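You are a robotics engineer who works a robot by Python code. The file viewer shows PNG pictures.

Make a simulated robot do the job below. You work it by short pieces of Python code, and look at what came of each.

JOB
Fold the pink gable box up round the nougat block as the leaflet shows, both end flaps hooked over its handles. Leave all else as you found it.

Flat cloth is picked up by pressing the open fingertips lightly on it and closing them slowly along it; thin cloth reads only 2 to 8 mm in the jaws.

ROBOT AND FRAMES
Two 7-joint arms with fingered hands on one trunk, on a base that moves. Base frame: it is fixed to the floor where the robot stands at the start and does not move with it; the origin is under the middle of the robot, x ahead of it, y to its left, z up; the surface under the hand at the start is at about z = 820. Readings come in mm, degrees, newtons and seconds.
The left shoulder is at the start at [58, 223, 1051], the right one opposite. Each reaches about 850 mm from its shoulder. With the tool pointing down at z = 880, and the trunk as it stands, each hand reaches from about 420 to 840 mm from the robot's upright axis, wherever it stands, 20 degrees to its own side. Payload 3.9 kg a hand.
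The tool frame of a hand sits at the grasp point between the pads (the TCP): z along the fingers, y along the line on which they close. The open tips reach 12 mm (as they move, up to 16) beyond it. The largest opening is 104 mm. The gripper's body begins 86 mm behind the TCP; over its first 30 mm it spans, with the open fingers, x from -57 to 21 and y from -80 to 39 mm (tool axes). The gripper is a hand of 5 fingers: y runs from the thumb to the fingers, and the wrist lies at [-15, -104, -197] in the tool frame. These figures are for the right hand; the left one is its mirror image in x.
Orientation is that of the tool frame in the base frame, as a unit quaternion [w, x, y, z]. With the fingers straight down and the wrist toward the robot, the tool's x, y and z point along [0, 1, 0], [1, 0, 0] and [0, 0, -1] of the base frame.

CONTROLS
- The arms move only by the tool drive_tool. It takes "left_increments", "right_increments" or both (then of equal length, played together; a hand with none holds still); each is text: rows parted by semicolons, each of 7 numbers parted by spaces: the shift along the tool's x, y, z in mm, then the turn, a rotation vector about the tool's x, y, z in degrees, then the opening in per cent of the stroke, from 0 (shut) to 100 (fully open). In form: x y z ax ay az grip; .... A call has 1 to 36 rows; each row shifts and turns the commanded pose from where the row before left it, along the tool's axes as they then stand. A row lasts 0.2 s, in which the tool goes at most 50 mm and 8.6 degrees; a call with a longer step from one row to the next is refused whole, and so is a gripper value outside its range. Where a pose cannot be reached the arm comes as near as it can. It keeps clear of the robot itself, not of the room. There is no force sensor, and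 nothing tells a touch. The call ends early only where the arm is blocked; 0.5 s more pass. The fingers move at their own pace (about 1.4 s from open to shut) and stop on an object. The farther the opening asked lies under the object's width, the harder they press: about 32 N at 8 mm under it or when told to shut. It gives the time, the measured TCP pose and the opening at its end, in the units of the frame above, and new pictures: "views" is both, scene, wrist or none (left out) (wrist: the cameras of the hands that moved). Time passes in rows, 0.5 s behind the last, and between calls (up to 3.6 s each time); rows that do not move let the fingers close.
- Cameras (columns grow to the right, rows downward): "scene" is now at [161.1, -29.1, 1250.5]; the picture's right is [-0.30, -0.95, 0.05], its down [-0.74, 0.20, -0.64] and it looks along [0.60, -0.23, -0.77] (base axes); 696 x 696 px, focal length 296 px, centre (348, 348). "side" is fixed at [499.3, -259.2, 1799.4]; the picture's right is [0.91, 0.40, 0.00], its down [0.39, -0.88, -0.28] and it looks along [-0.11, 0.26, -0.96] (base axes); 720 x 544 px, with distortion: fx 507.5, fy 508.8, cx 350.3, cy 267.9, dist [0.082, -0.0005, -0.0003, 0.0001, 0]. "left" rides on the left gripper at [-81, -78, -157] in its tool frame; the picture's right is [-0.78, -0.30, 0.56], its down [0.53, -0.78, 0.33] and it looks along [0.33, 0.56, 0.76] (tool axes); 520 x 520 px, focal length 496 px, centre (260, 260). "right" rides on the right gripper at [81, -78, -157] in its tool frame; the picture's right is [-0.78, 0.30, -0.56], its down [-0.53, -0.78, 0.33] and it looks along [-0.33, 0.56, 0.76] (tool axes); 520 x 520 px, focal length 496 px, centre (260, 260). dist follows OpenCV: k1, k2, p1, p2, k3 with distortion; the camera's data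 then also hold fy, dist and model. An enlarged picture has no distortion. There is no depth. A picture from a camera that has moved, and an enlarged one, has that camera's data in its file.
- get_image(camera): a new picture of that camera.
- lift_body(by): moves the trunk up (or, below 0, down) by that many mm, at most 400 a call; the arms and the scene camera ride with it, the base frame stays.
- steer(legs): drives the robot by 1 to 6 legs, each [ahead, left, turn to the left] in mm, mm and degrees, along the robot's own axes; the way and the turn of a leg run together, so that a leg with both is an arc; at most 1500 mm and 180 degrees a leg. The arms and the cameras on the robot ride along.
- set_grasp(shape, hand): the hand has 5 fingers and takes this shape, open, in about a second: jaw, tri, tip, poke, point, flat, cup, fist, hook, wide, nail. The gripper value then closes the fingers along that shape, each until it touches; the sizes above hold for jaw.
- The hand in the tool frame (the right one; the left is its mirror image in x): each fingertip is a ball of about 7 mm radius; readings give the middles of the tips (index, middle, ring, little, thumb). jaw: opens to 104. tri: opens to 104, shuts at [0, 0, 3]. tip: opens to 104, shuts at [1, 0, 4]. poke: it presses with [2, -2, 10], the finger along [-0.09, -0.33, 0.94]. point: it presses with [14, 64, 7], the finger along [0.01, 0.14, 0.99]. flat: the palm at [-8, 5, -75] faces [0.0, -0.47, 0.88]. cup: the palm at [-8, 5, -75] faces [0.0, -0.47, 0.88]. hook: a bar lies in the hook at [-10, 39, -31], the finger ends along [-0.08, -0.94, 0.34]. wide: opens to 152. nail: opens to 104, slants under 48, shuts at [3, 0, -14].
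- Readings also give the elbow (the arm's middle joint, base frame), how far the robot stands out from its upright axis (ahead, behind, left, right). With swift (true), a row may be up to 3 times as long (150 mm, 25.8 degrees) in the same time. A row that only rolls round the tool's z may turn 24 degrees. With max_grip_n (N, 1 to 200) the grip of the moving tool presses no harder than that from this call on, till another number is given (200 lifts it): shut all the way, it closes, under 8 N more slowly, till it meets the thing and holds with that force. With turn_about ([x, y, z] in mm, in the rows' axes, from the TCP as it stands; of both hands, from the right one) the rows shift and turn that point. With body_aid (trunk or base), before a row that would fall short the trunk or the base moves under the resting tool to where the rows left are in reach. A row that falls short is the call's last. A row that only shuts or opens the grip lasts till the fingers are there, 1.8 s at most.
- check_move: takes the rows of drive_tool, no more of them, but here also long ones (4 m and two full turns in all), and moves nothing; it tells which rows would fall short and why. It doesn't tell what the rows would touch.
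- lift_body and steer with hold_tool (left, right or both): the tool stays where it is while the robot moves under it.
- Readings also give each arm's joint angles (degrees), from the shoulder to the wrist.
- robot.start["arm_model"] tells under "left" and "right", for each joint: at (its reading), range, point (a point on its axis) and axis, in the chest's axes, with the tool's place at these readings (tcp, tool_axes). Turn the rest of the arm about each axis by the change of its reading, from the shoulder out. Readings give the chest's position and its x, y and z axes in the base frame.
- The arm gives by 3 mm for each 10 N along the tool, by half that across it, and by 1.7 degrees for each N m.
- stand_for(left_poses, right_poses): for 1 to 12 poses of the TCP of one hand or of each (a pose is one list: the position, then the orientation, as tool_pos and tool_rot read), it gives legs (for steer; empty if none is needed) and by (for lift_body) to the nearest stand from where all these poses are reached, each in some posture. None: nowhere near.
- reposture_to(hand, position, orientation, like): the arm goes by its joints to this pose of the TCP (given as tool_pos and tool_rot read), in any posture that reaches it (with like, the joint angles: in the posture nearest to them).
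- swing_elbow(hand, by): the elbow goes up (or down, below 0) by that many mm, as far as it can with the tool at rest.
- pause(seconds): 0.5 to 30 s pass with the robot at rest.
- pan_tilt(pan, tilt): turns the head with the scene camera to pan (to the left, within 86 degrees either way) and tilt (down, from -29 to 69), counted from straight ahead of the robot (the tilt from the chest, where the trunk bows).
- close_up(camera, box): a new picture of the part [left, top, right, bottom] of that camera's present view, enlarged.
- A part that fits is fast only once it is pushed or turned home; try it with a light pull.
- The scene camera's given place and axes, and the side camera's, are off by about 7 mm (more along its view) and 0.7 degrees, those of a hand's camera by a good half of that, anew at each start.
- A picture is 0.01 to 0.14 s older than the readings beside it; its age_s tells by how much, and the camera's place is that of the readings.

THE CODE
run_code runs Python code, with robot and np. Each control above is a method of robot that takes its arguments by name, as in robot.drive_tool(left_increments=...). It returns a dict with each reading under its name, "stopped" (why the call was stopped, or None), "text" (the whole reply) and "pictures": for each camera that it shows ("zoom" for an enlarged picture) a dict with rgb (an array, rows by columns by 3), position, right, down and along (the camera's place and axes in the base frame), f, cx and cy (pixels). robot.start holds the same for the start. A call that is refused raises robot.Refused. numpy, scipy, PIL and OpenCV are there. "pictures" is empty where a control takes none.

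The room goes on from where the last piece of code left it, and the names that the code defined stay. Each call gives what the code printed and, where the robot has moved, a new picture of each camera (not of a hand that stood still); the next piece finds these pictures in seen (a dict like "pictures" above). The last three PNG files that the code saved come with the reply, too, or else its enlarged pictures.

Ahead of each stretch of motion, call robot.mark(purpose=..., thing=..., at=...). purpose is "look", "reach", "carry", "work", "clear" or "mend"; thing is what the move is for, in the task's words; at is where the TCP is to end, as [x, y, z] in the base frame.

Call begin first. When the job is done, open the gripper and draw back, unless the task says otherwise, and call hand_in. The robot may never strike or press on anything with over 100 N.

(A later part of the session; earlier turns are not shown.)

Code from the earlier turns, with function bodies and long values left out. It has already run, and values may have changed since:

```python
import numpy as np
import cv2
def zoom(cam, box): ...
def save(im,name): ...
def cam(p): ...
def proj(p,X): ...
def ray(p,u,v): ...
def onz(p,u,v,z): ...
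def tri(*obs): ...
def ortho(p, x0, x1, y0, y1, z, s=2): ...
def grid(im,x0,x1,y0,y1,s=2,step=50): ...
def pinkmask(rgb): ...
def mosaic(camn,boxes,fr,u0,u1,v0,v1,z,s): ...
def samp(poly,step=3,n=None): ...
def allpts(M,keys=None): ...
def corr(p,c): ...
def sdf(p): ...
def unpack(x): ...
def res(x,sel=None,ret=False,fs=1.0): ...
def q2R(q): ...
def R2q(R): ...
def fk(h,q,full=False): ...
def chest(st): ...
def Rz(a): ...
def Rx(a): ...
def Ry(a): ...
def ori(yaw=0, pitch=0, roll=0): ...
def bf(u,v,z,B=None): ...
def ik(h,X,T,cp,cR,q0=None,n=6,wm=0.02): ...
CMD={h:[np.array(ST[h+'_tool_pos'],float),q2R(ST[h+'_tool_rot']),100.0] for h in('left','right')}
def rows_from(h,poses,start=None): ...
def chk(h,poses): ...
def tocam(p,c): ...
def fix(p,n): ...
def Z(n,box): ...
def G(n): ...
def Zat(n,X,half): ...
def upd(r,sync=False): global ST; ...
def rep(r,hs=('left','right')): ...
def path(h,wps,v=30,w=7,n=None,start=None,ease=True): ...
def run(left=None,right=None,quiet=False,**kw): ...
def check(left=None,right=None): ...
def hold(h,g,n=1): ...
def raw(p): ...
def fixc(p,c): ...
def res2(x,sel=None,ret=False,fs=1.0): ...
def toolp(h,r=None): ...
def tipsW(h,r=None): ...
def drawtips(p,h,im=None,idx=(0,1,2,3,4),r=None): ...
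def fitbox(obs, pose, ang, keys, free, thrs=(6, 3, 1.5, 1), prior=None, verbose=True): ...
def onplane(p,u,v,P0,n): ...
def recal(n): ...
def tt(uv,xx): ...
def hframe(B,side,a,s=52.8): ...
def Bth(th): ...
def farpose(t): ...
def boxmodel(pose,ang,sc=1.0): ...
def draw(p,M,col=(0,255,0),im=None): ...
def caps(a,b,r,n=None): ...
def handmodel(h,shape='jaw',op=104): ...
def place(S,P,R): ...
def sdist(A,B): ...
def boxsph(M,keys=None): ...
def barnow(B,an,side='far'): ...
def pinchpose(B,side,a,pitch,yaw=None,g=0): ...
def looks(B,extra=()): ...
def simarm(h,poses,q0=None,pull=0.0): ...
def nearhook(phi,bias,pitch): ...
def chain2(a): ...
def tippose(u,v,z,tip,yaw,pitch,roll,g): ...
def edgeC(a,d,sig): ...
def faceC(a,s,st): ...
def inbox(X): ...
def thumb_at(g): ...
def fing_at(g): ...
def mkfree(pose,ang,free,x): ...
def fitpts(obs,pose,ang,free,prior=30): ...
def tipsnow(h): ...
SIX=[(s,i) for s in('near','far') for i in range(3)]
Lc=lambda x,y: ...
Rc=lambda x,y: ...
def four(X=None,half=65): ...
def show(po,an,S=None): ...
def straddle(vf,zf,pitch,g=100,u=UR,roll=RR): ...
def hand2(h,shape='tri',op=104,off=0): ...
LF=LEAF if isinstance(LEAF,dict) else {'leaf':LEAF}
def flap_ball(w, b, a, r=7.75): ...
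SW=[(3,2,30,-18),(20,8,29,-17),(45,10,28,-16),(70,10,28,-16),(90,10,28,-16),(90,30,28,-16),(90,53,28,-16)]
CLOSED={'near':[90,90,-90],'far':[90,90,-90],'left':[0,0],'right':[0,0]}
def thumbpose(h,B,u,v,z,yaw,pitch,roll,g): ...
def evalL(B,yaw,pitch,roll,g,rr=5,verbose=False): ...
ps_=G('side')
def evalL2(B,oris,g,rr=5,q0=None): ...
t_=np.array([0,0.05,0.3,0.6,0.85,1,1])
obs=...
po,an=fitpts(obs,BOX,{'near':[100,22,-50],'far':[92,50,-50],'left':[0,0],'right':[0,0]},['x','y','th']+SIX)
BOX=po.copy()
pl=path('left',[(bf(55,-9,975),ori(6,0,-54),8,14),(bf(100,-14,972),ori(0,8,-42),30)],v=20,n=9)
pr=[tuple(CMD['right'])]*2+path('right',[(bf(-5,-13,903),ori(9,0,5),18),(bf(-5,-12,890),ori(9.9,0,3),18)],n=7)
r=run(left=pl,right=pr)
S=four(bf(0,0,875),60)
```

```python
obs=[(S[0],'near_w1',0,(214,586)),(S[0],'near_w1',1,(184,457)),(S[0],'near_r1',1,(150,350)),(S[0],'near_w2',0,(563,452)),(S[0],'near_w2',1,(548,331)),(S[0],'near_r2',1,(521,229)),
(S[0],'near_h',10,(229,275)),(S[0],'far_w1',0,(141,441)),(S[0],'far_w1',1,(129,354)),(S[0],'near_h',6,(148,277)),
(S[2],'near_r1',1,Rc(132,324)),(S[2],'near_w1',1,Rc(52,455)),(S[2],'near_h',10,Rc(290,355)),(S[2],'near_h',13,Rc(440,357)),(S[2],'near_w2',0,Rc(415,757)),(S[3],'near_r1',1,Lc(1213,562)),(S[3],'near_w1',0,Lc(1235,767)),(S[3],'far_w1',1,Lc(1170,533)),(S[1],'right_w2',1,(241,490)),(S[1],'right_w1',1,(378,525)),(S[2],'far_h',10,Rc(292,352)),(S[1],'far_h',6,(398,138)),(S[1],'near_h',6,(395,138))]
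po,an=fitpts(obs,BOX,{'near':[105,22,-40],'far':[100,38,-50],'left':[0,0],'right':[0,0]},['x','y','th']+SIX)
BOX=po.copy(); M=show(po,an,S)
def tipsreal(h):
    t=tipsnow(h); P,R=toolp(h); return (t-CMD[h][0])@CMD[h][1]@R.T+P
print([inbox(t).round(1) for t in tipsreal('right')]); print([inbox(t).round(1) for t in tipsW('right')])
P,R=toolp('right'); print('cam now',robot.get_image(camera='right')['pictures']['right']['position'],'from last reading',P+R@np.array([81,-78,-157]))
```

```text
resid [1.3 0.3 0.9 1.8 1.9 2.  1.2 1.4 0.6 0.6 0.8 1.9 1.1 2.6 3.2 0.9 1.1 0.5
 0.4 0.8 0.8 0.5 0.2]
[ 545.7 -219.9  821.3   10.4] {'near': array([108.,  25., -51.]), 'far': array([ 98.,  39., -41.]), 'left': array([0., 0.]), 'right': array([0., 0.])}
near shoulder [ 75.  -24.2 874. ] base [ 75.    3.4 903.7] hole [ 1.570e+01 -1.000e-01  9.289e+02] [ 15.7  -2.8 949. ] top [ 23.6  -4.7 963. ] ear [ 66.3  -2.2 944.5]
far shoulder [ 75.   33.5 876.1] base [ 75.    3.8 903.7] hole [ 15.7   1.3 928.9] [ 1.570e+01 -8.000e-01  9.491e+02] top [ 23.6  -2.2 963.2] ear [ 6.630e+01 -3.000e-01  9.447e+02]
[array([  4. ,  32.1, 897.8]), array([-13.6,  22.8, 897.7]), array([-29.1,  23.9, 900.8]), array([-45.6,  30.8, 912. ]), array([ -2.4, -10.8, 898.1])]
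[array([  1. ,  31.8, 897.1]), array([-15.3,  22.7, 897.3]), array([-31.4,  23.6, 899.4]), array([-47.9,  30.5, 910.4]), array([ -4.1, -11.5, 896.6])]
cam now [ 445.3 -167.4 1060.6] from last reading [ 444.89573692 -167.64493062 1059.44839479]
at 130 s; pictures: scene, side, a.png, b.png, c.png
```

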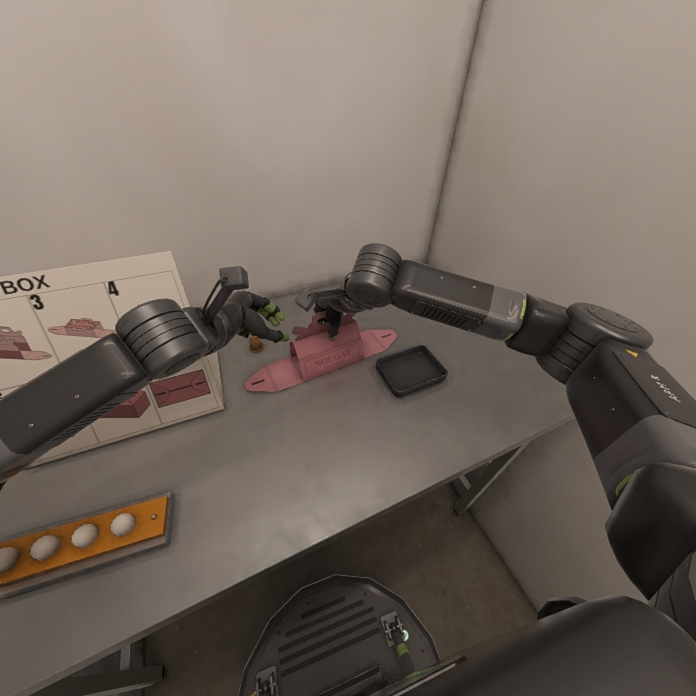

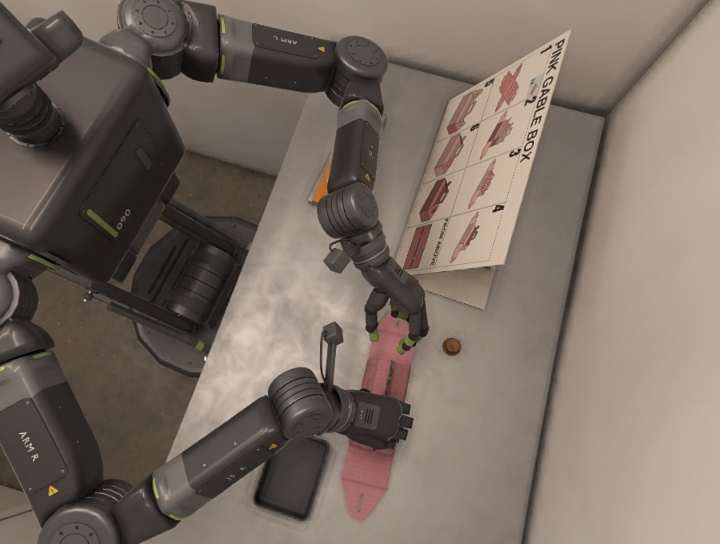

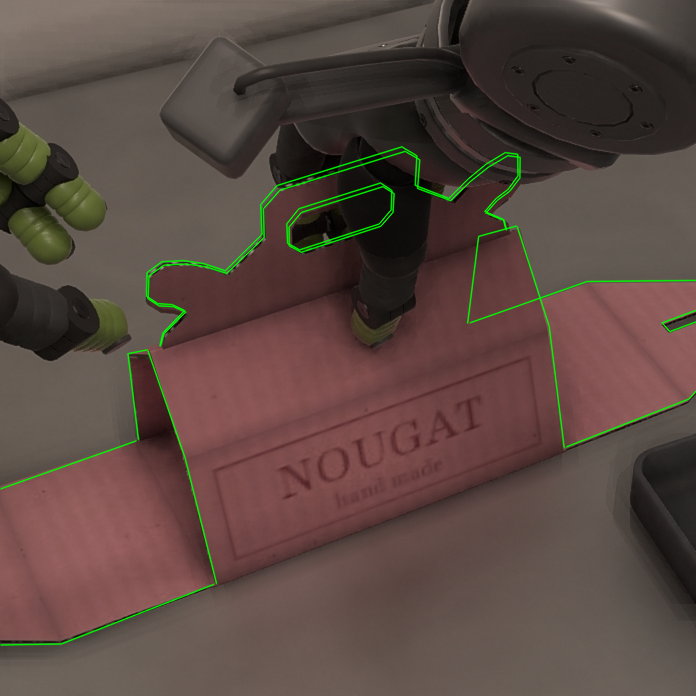

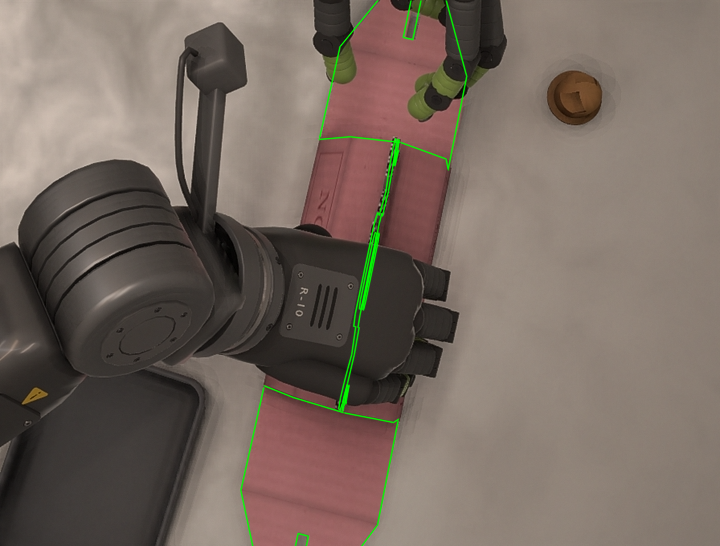

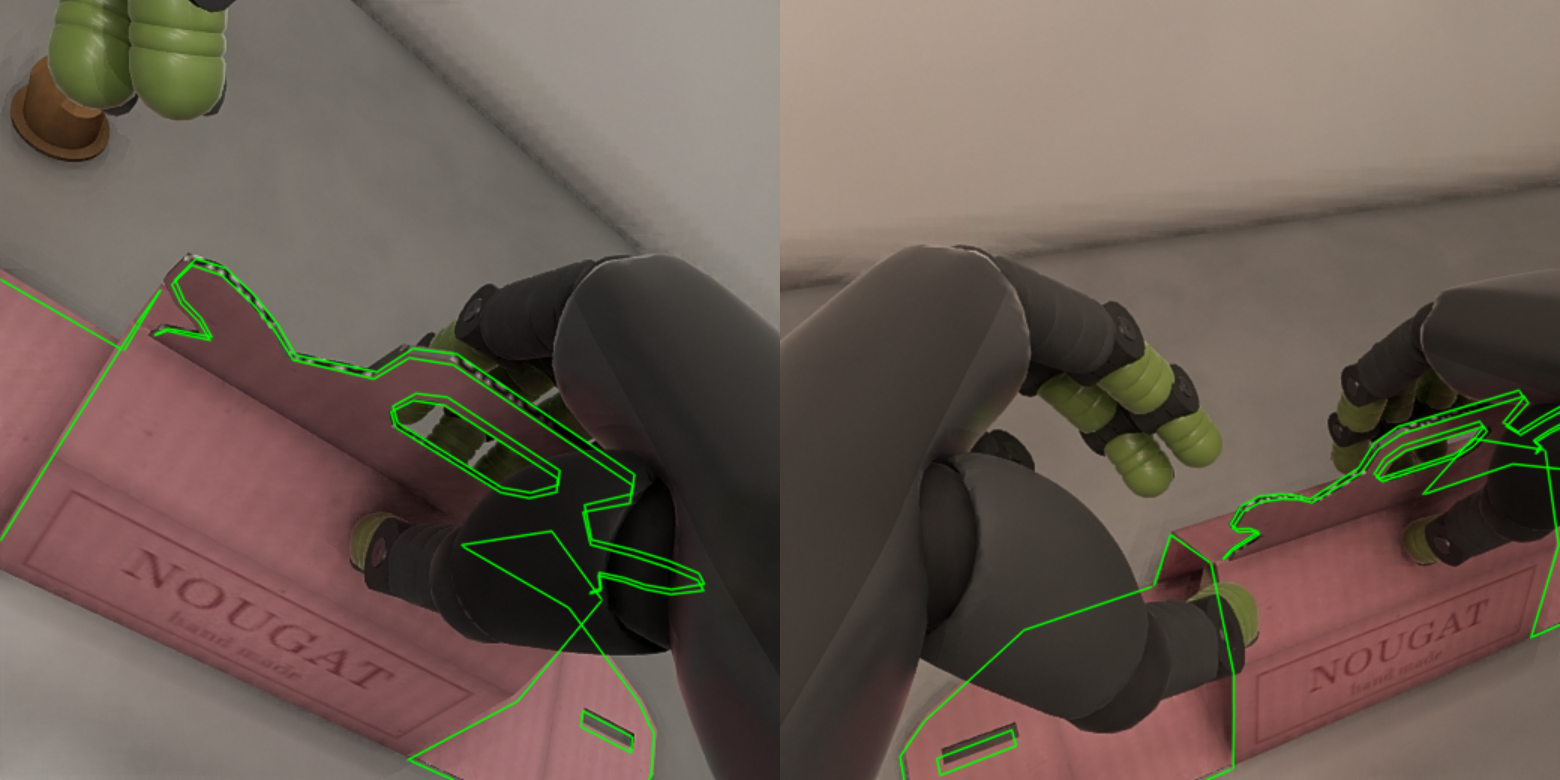

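```python
Rr=ori(10.2,0,3)
pr=[(bf(-6,v,z),Rr,g) for v,z,g in((-12,898,18),(-12,907,18),(-12,913,18),(-11,914,9),(-11,913.5,9),(-11,913,9),(-11,912,9))]
r=run(right=pr)
P,R=toolp('right'); print([(R.T@(x-P)).round(0) for x in tipsreal('right')]); print([inbox(t).round(1) for t in tipsreal('right')])
S=four(bf(0,0,875),60)
```

```text
t 131.8 stopped None
right [ 534.4 -226.1  912.4] err [-1.6  1.7  0.4] [ 0.2 -0.  -0.1] open 20.9 wide q [78.5, 41.2, -70.3, 101.4, 54.1, -73.5, 49.4]
   tips [[5.6, 33.1, 4.6], [-11.9, 27.3, 3.1], [-26.5, 29.5, 0.0], [-42.7, 37.4, -11.7], [-0.2, 7.9, -0.8]]
[array([ 8., 33.,  3.]), array([-8., 27.,  2.]), array([-25.,  29.,  -1.]), array([-40.,  37., -13.]), array([ 2.,  9., -1.])]
[array([  4.1,  19.8, 909.4]), array([-12.3,  14.8, 910.4]), array([-28.9,  16.8, 912.3]), array([-44.7,  25. , 923.3]), array([ -1.9,  -2.7, 914.4])]
at 132 s; pictures: scene, right, side, a.png, b.png, c.png
```

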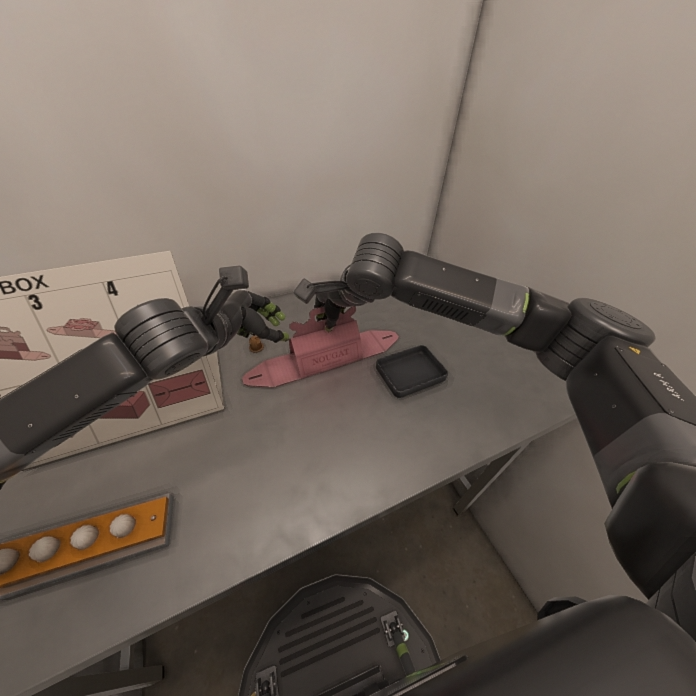

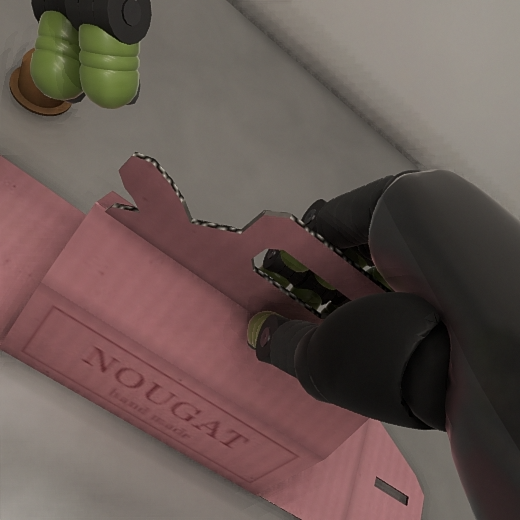

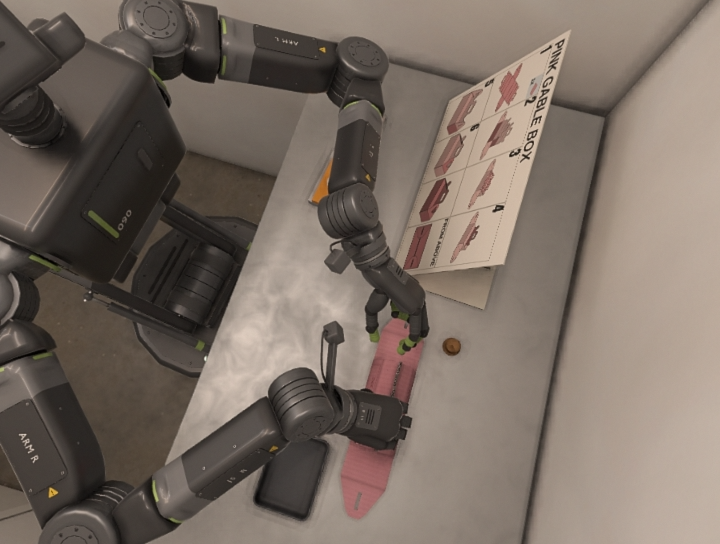

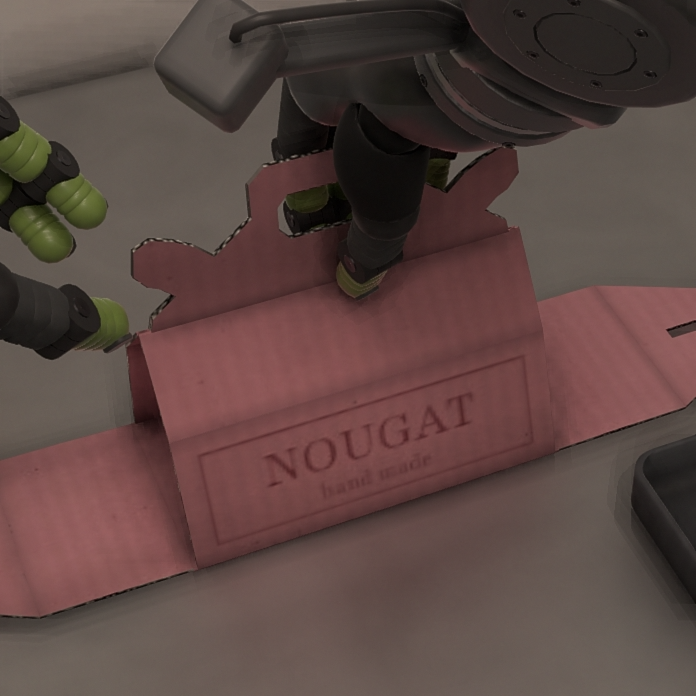

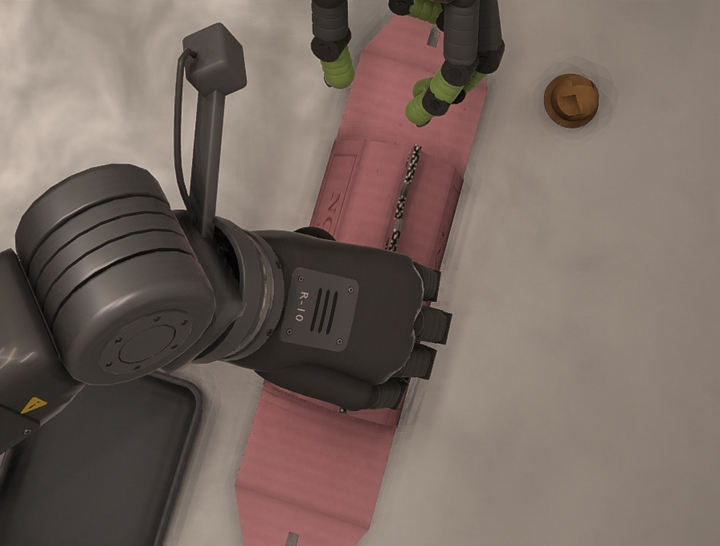

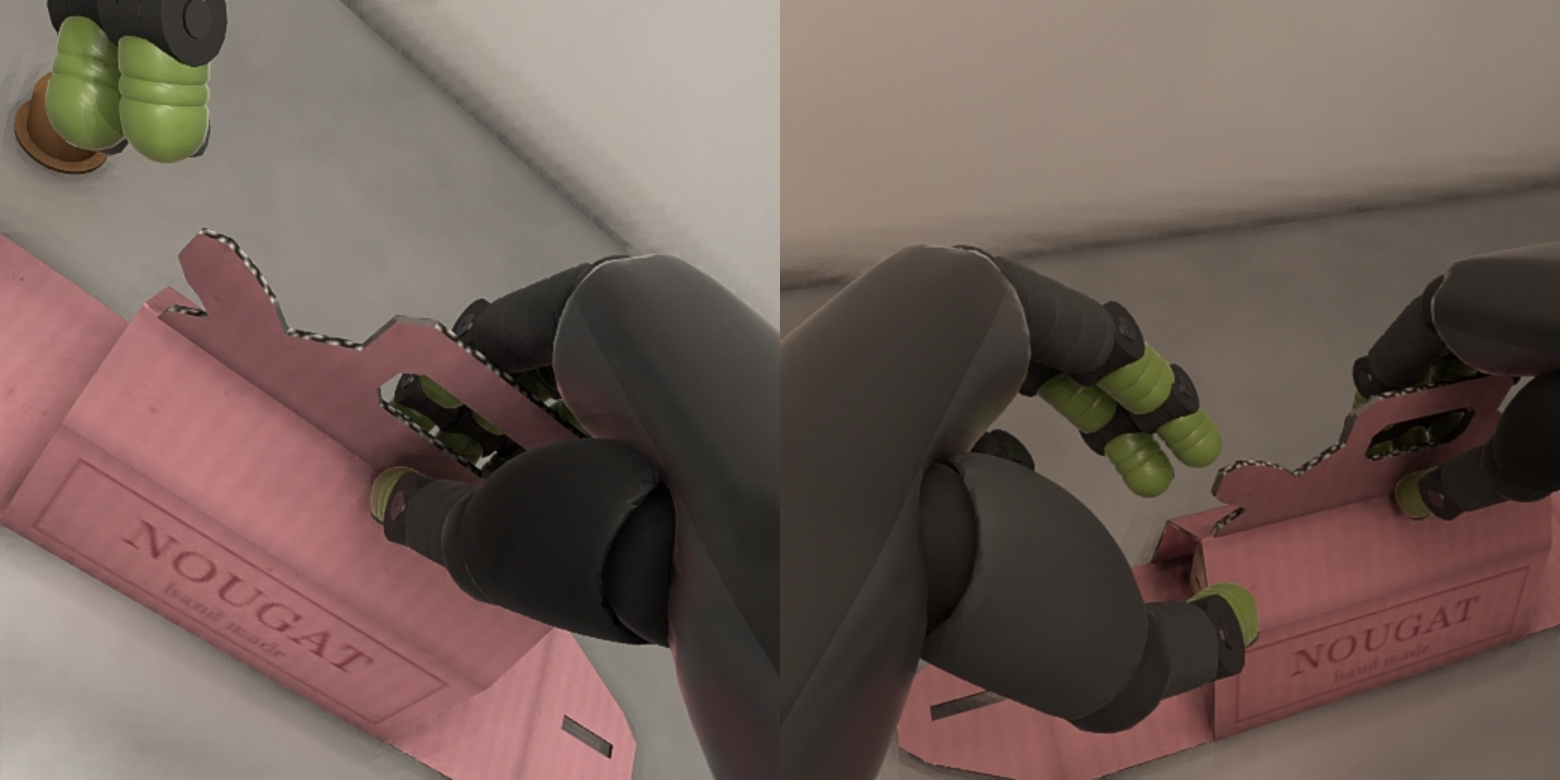

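```python
obs=[(S[0],'near_w1',0,(196,570)),(S[0],'near_w1',1,(169,443)),(S[0],'near_r1',1,(138,335)),(S[0],'near_w2',0,(554,452)),(S[0],'near_w2',1,(543,331)),(S[0],'near_r2',1,(520,228)),
(S[0],'near_h',10,(215,255)),(S[0],'far_w1',0,(134,424)),(S[0],'near_h',6,(133,250)),
(S[2],'near_r1',1,Rc(145,303)),(S[2],'near_w1',1,Rc(62,423)),(S[2],'near_h',10,Rc(288,333)),(S[2],'near_h',13,Rc(437,326)),(S[2],'near_w2',0,Rc(392,745)),(S[3],'near_r1',1,Lc(1204,541)),(S[3],'near_w1',0,Lc(1216,739)),(S[3],'far_w1',1,Lc(1167,521)),(S[1],'right_w2',1,(235,484)),(S[1],'right_w1',1,(370,528)),(S[2],'far_h',10,Rc(290,331)),(S[1],'far_h',6,(419,147)),(S[1],'near_h',6,(415,146)),(S[1],'far_w1',1,(464,167))]
po,an=fitpts(obs,BOX,{'near':[108,25,-50],'far':[100,38,-45],'left':[0,0],'right':[0,0]},['x','y','th']+SIX)
BOX=po.copy(); M=show(po,an)
print([inbox(t).round(1) for t in tipsreal('right')]); print(inbox(CMD['right'][0]))
```

```text
resid [1.1 0.6 0.9 1.2 1.4 1.5 1.  1.5 0.4 1.5 2.  1.6 1.5 2.6 1.5 2.4 3.5 0.7
 1.  1.1 0.3 0.7 3.4]
[ 551.5 -217.9  821.3    6.7] {'near': array([107.,  23., -40.]), 'far': array([ 99.,  39., -48.]), 'left': array([0., 0.]), 'right': array([0., 0.])}
near shoulder [ 75.  -25.1 874.3] base [7.500e+01 7.000e-01 9.055e+02] hole [1.570e+01 5.000e-01 9.309e+02] [1.570e+01 3.000e-01 9.512e+02] top [2.360e+01 1.000e-01 9.653e+02] ear [6.630e+01 3.000e-01 9.467e+02]
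far shoulder [ 75.   32.6 876. ] base [ 75.    2.6 903.2] hole [ 15.7   2.9 928.6] [ 15.7   3.  948.9] top [ 23.6   3.2 963. ] ear [ 66.3   3.  944.4]
[array([  4.3,  10.6, 909.4]), array([-13.5,   8.4, 910.4]), array([-28.9,  10.6, 912.3]), array([-44.3,  20.9, 923.3]), array([ -2.6,  -7.4, 914.4])]
[ -8.07526346 -16.55407716 912.        ]
at 132 s; pictures: scene, side
```

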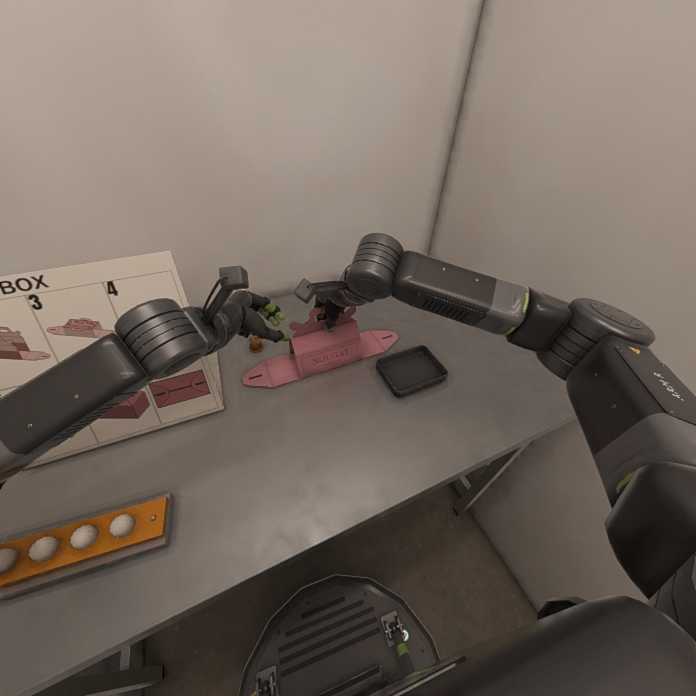

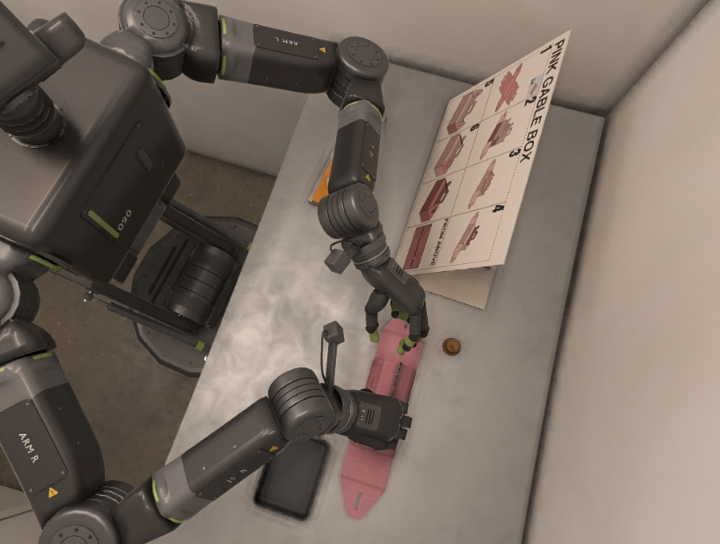

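```python
robot.mark(purpose='work',thing='roofs and handles of the pink gable box',at=bf(-8,-18,884).round().tolist())
pr=path('right',[(bf(-9,-19.5,879),Rr,9)],n=8)
r=run(right=pr)
P,R=toolp('right'); print([(R.T@(x-P)).round(0) for x in tipsreal('right')]); print([inbox(t).round(1) for t in tipsreal('right')])
S=four(bf(0,0,870),60)
```

```text
t 134.3 stopped None
right [ 534.6 -225.3  890.3] err [ 1.5  3.8 11.3] [ 0.3 -0.9  0.2] open 15.2 wide q [76.4, 41.7, -71.9, 101.3, 51.4, -69.9, 50.3]
   tips [[5.6, 33.1, 4.6], [-10.3, 28.3, 5.0], [-28.1, 27.2, 0.9], [-42.8, 34.9, -11.9], [0.3, 8.2, 1.6]]
[array([ 8., 34.,  3.]), array([-10.,  30.,   5.]), array([-26.,  29.,  -0.]), array([-40.,  35., -13.]), array([3., 7., 0.])]
[array([  4.9,  15.7, 887.9]), array([-12. ,  13.8, 885.8]), array([-30. ,  12.6, 889.7]), array([-44. ,  19.9, 901.8]), array([ -2.2, -10.3, 890.4])]
at 134 s; pictures: scene, right, side, a.png, b.png, c.png
```

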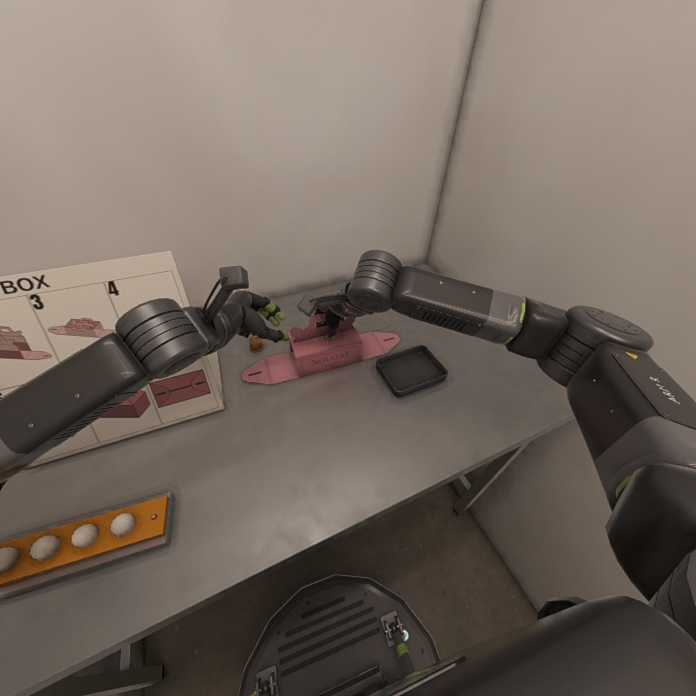

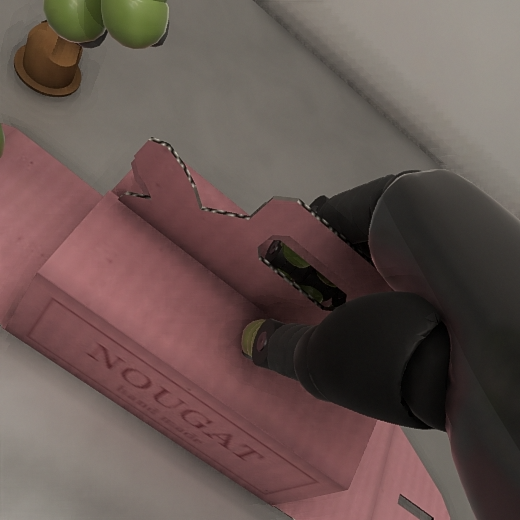

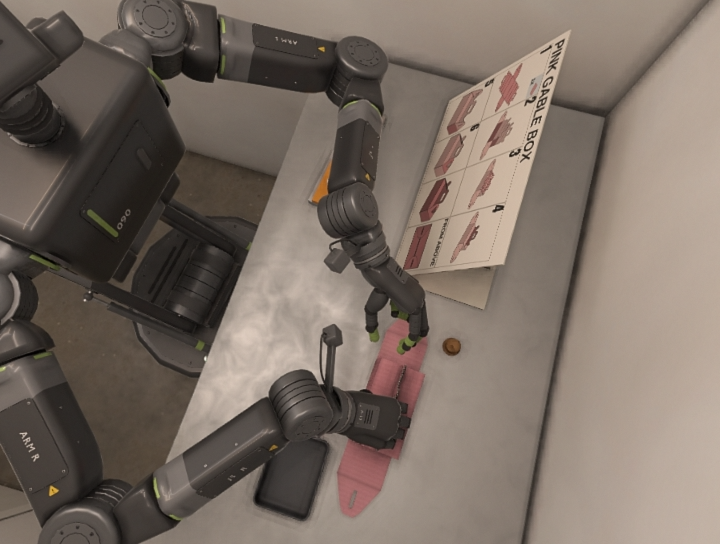

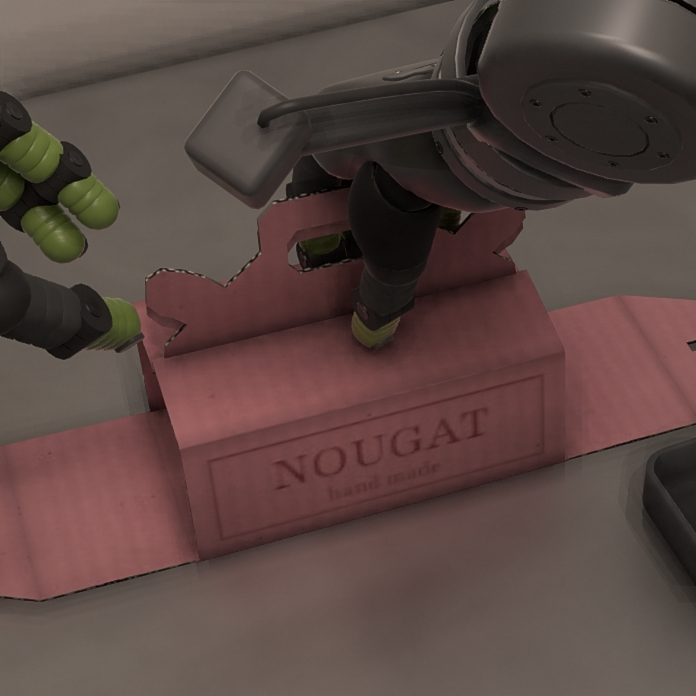

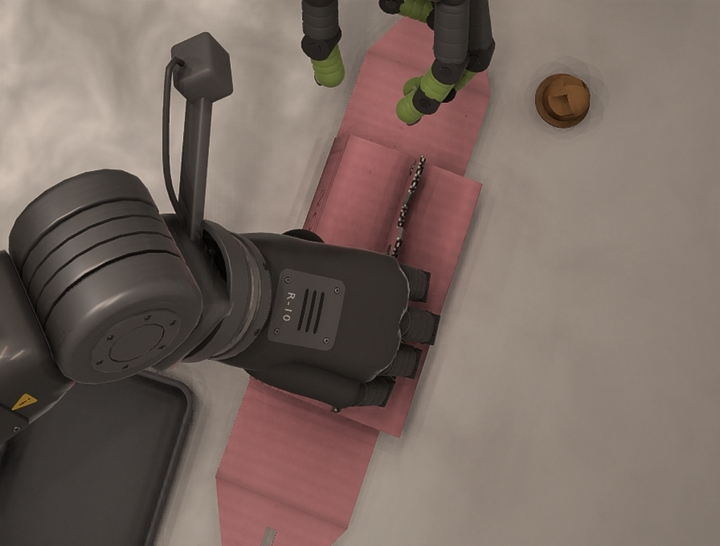

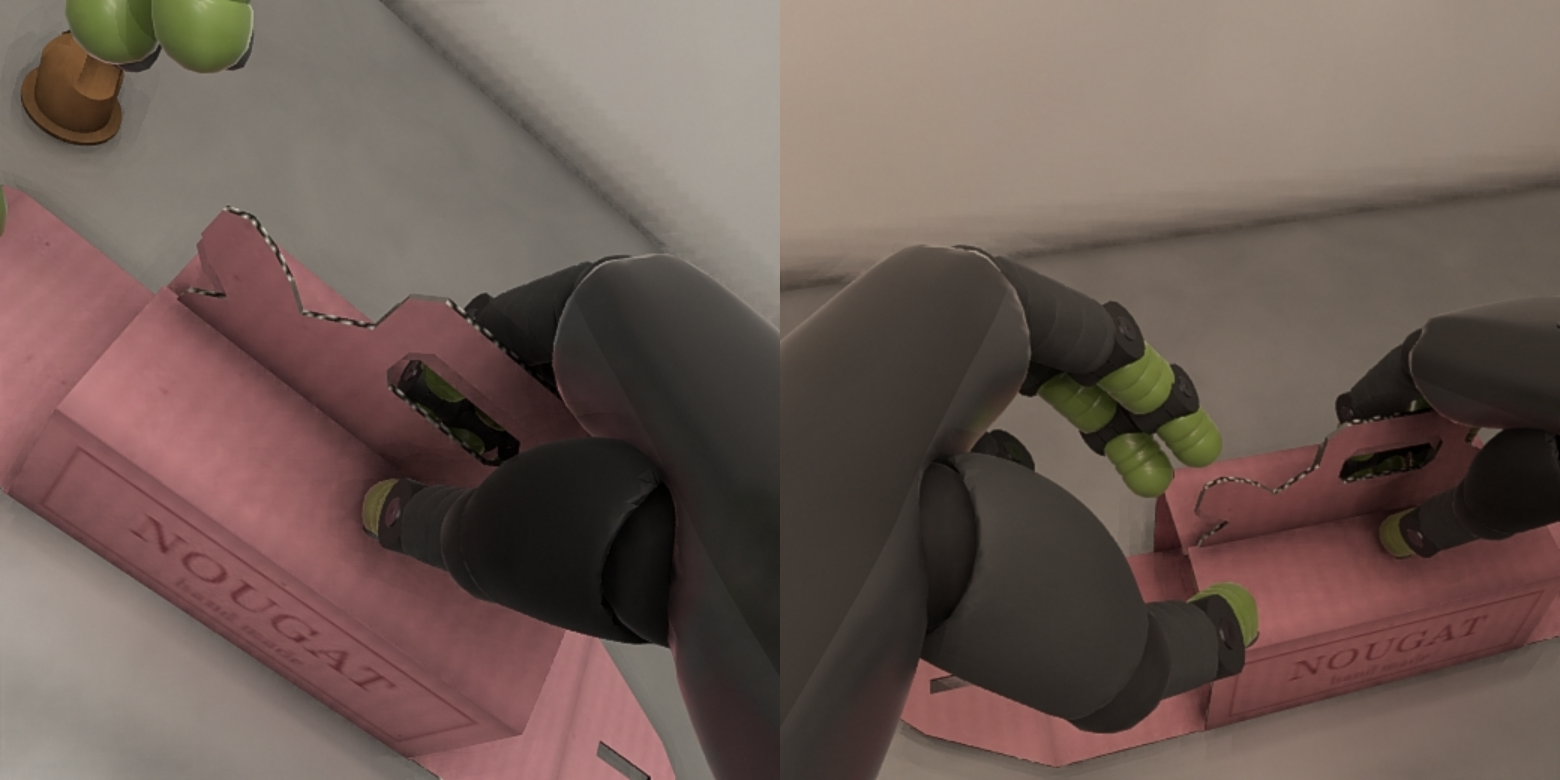

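```python
obs=[(S[0],'near_w1',0,(199,561)),(S[0],'near_w1',1,(181,448)),(S[0],'near_r1',1,(155,358)),(S[0],'near_w2',0,(565,461)),(S[0],'near_w2',1,(565,352)),(S[0],'near_r2',1,(527,272)),
(S[0],'near_h',10,(224,287)),(S[0],'far_w1',0,(151,411)),(S[0],'near_h',6,(145,281)),
(S[2],'near_r1',1,Rc(167,287)),(S[2],'near_w1',1,Rc(58,409)),(S[2],'near_w1',0,Rc(8,494)),(S[2],'near_h',10,Rc(302,313)),(S[2],'near_h',13,Rc(447,299)),(S[2],'near_w2',0,Rc(410,757)),(S[2],'near_w2',1,Rc(522,735)),(S[3],'near_r1',1,Lc(1187,547)),(S[3],'near_w1',0,Lc(1206,728)),(S[1],'right_w2',1,(216,477)),(S[1],'right_w1',1,(347,529)),(S[1],'far_h',6,(424,157)),(S[1],'near_h',6,(421,156)),(S[1],'far_w1',1,(481,183)),(S[1],'far_w2',1,(399,437)),(S[1],'near_w1',1,(352,136)),(S[2],'far_h',10,Rc(306,314)),(S[2],'far_hole',3,Rc(412,362))]
po,an=fitpts(obs,BOX,{'near':[92,75,-75],'far':[90,80,-80],'left':[0,0],'right':[0,0]},['x','y','th']+SIX)
BOX=po.copy(); M=show(po,an,S)
print([inbox(t).round(1) for t in tipsreal('right')]); print(inbox(CMD['right'][0]))
```

```text
resid [1.6 1.6 2.2 1.8 2.1 1.2 0.5 1.6 0.7 0.8 0.4 0.1 1.5 1.8 1.2 1.5 1.7 2.2
 0.7 0.3 0.7 0.5 0.8 0.7 1.8 3.  3.8]
[ 552.5 -217.7  821.3    3.1] {'near': array([ 97.,  75., -80.]), 'far': array([ 84.,  97., -92.]), 'left': array([0., 0.]), 'right': array([0., 0.])}
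near shoulder [ 75.  -34.6 876.3] base [ 75.    5.5 882.2] hole [ 15.7   6.  907.6] [ 15.7   6.5 927.9] top [ 23.6   6.8 942. ] ear [ 66.3   6.4 923.4]
far shoulder [ 75.   47.5 876.4] base [ 75.   7. 876.] hole [ 15.7   7.8 901.4] [ 15.7   8.4 921.7] top [ 23.6   8.8 935.8] ear [ 66.3   8.2 917.2]
[array([  5.8,  14.3, 887.9]), array([-11.2,  13.4, 885.8]), array([-29.3,  13.4, 889.7]), array([-42.8,  21.5, 901.8]), array([ -2.9, -11.3, 890.4])]
[-10.33183164 -19.98186879 879.        ]
at 134 s; pictures: scene, side, a.png, b.png, c.png
```

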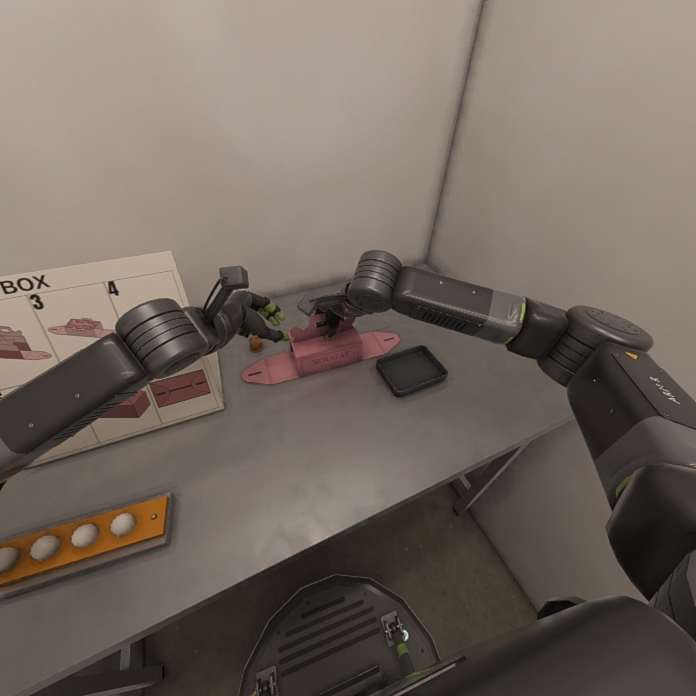

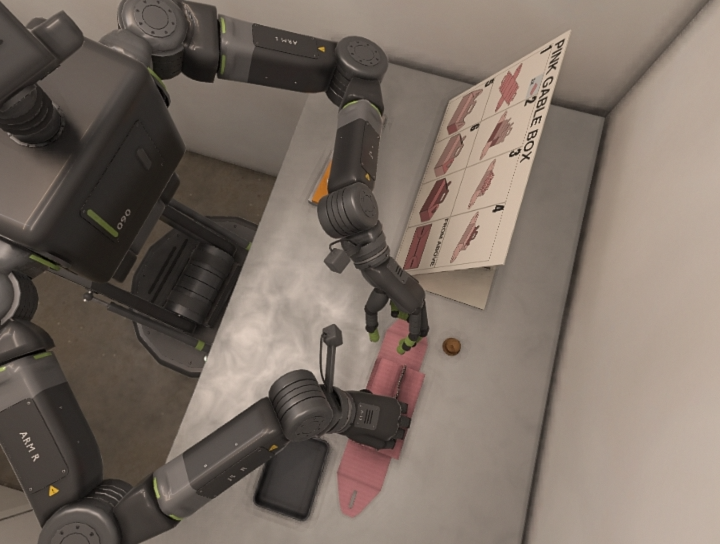

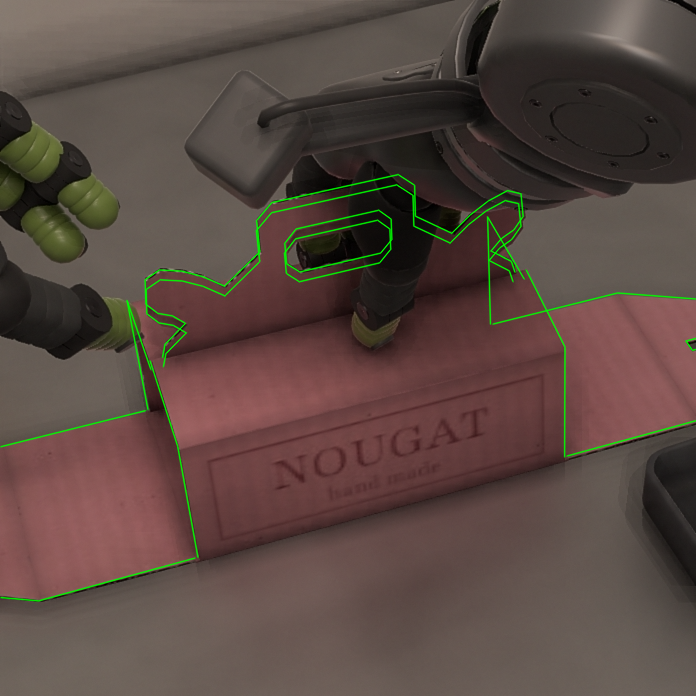

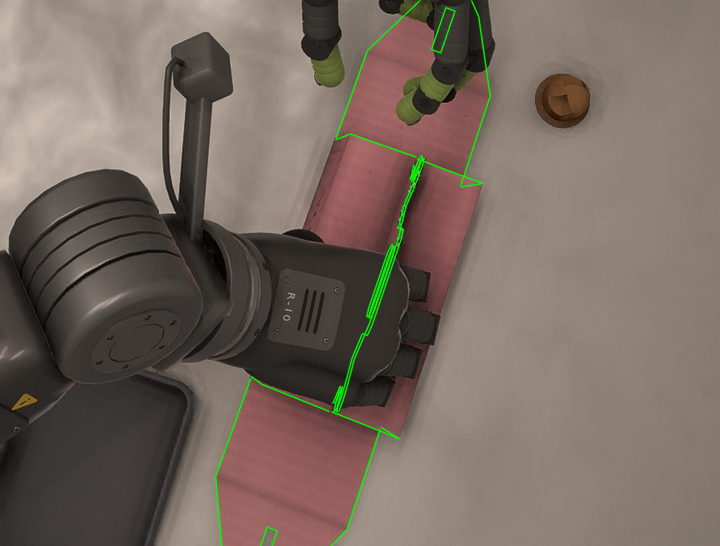

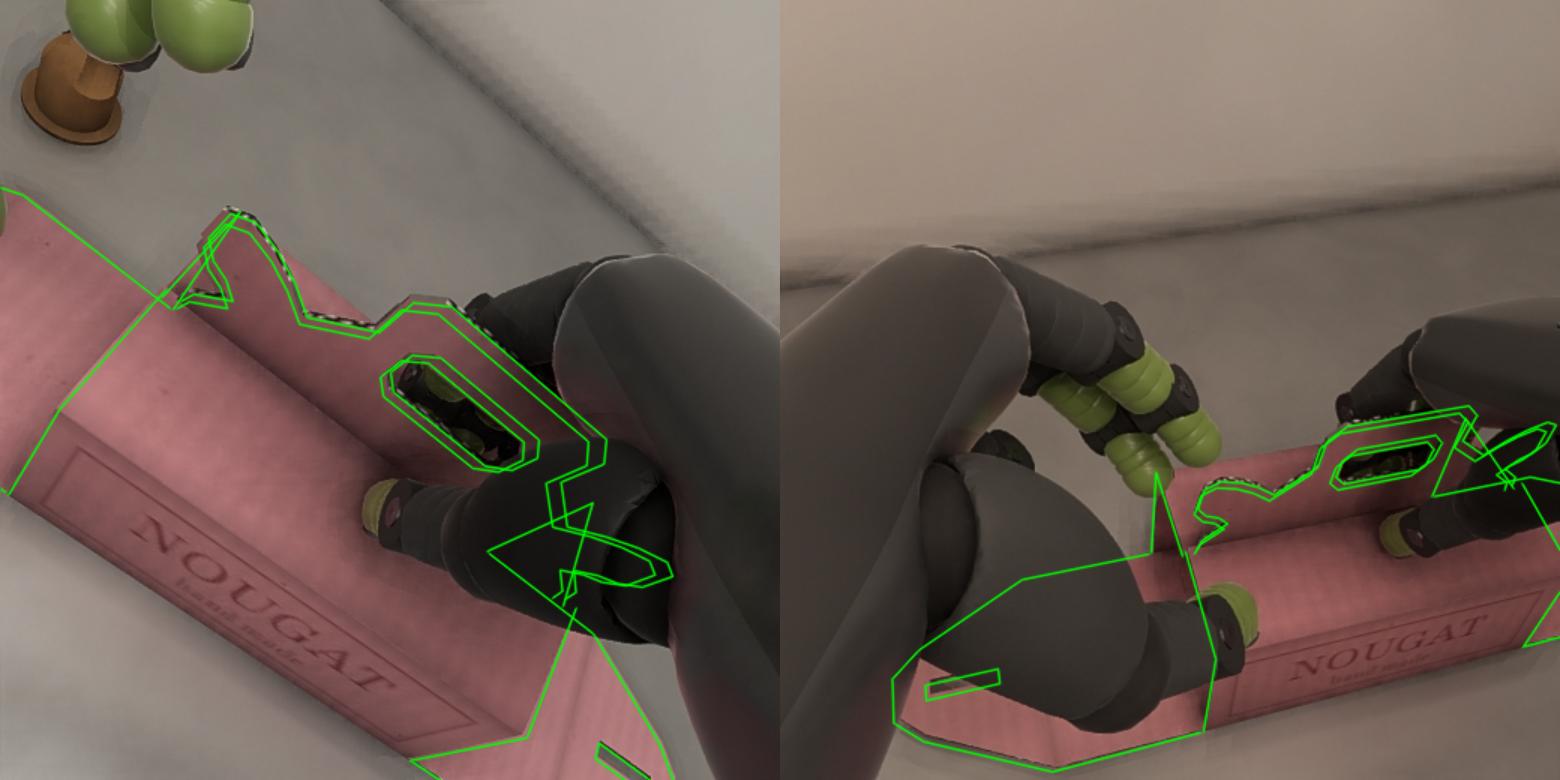

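```python
Rp=ori(8,6,3)
P0,R0,_=CMD['right']; piv=P0+R0@np.array([0,19,2])
P1=piv+Rz(BOX[3])@np.array([-6,0,-5.5])-Rp@np.array([0,19,2])
pr=path('right',[(P1,Rp,9)],n=4)
r=run(right=pr); print([inbox(t).round(1) for t in tipsreal('right')])
Sp=[Zat('scene',bf(0,0,870),60),G('right')]
robot.mark(purpose='mend',thing='handles of the pink gable box',at=bf(-18,0,950).round().tolist())
Rt=ori(BOX[3],0,2)
pr=[(P1+[0,0,7],Rp,30),(P1+[2,0,16],Rp,45)]
pr+=path('right',[(bf(-14,-6,915),ori(5,2,2),62),(bf(-18,0,950),Rt,68)],n=5,start=pr[-1])
r=run(right=pr)
S=four(bf(0,0,880),60)
save(np.hstack([cv2.resize(Sp[0]['rgb'],(520,520)),Sp[1]['rgb']]),'c.png')
```

```text
t 135.7 stopped None
right [ 529.  -224.9  878.7] err [2.1 3.7 7.2] [-0.  -0.6  0.1] open 14.7 wide q [72.6, 43.7, -72.4, 107.2, 41.1, -68.4, 58.3]
   tips [[5.6, 33.1, 4.6], [-10.7, 25.0, 3.9], [-27.4, 25.3, -0.1], [-42.8, 34.9, -11.9], [1.2, 10.4, 0.0]]
[array([  4.9,   8.8, 879.5]), array([-12.8,   3.9, 878.5]), array([-29.9,   3.9, 881.5]), array([-43.4,  13.1, 893.7]), array([ -1.8, -14.6, 880.3])]
t 137.9 stopped None
right [ 554.2 -233.   952.8] err [0.7 2.6 2.8] [-0.1 -0.3  0. ] open 110.4 wide q [83.2, 38.3, -69.3, 97.4, 53.9, -80.0, 53.0]
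   tips [[6.0, 74.5, -7.4], [-11.0, 68.1, -0.9], [-28.5, 67.4, -3.7], [-42.8, 69.1, -27.7], [0.2, -56.6, 1.9]]
at 139 s; pictures: scene, right, side, a.png, b.png, c.png
```

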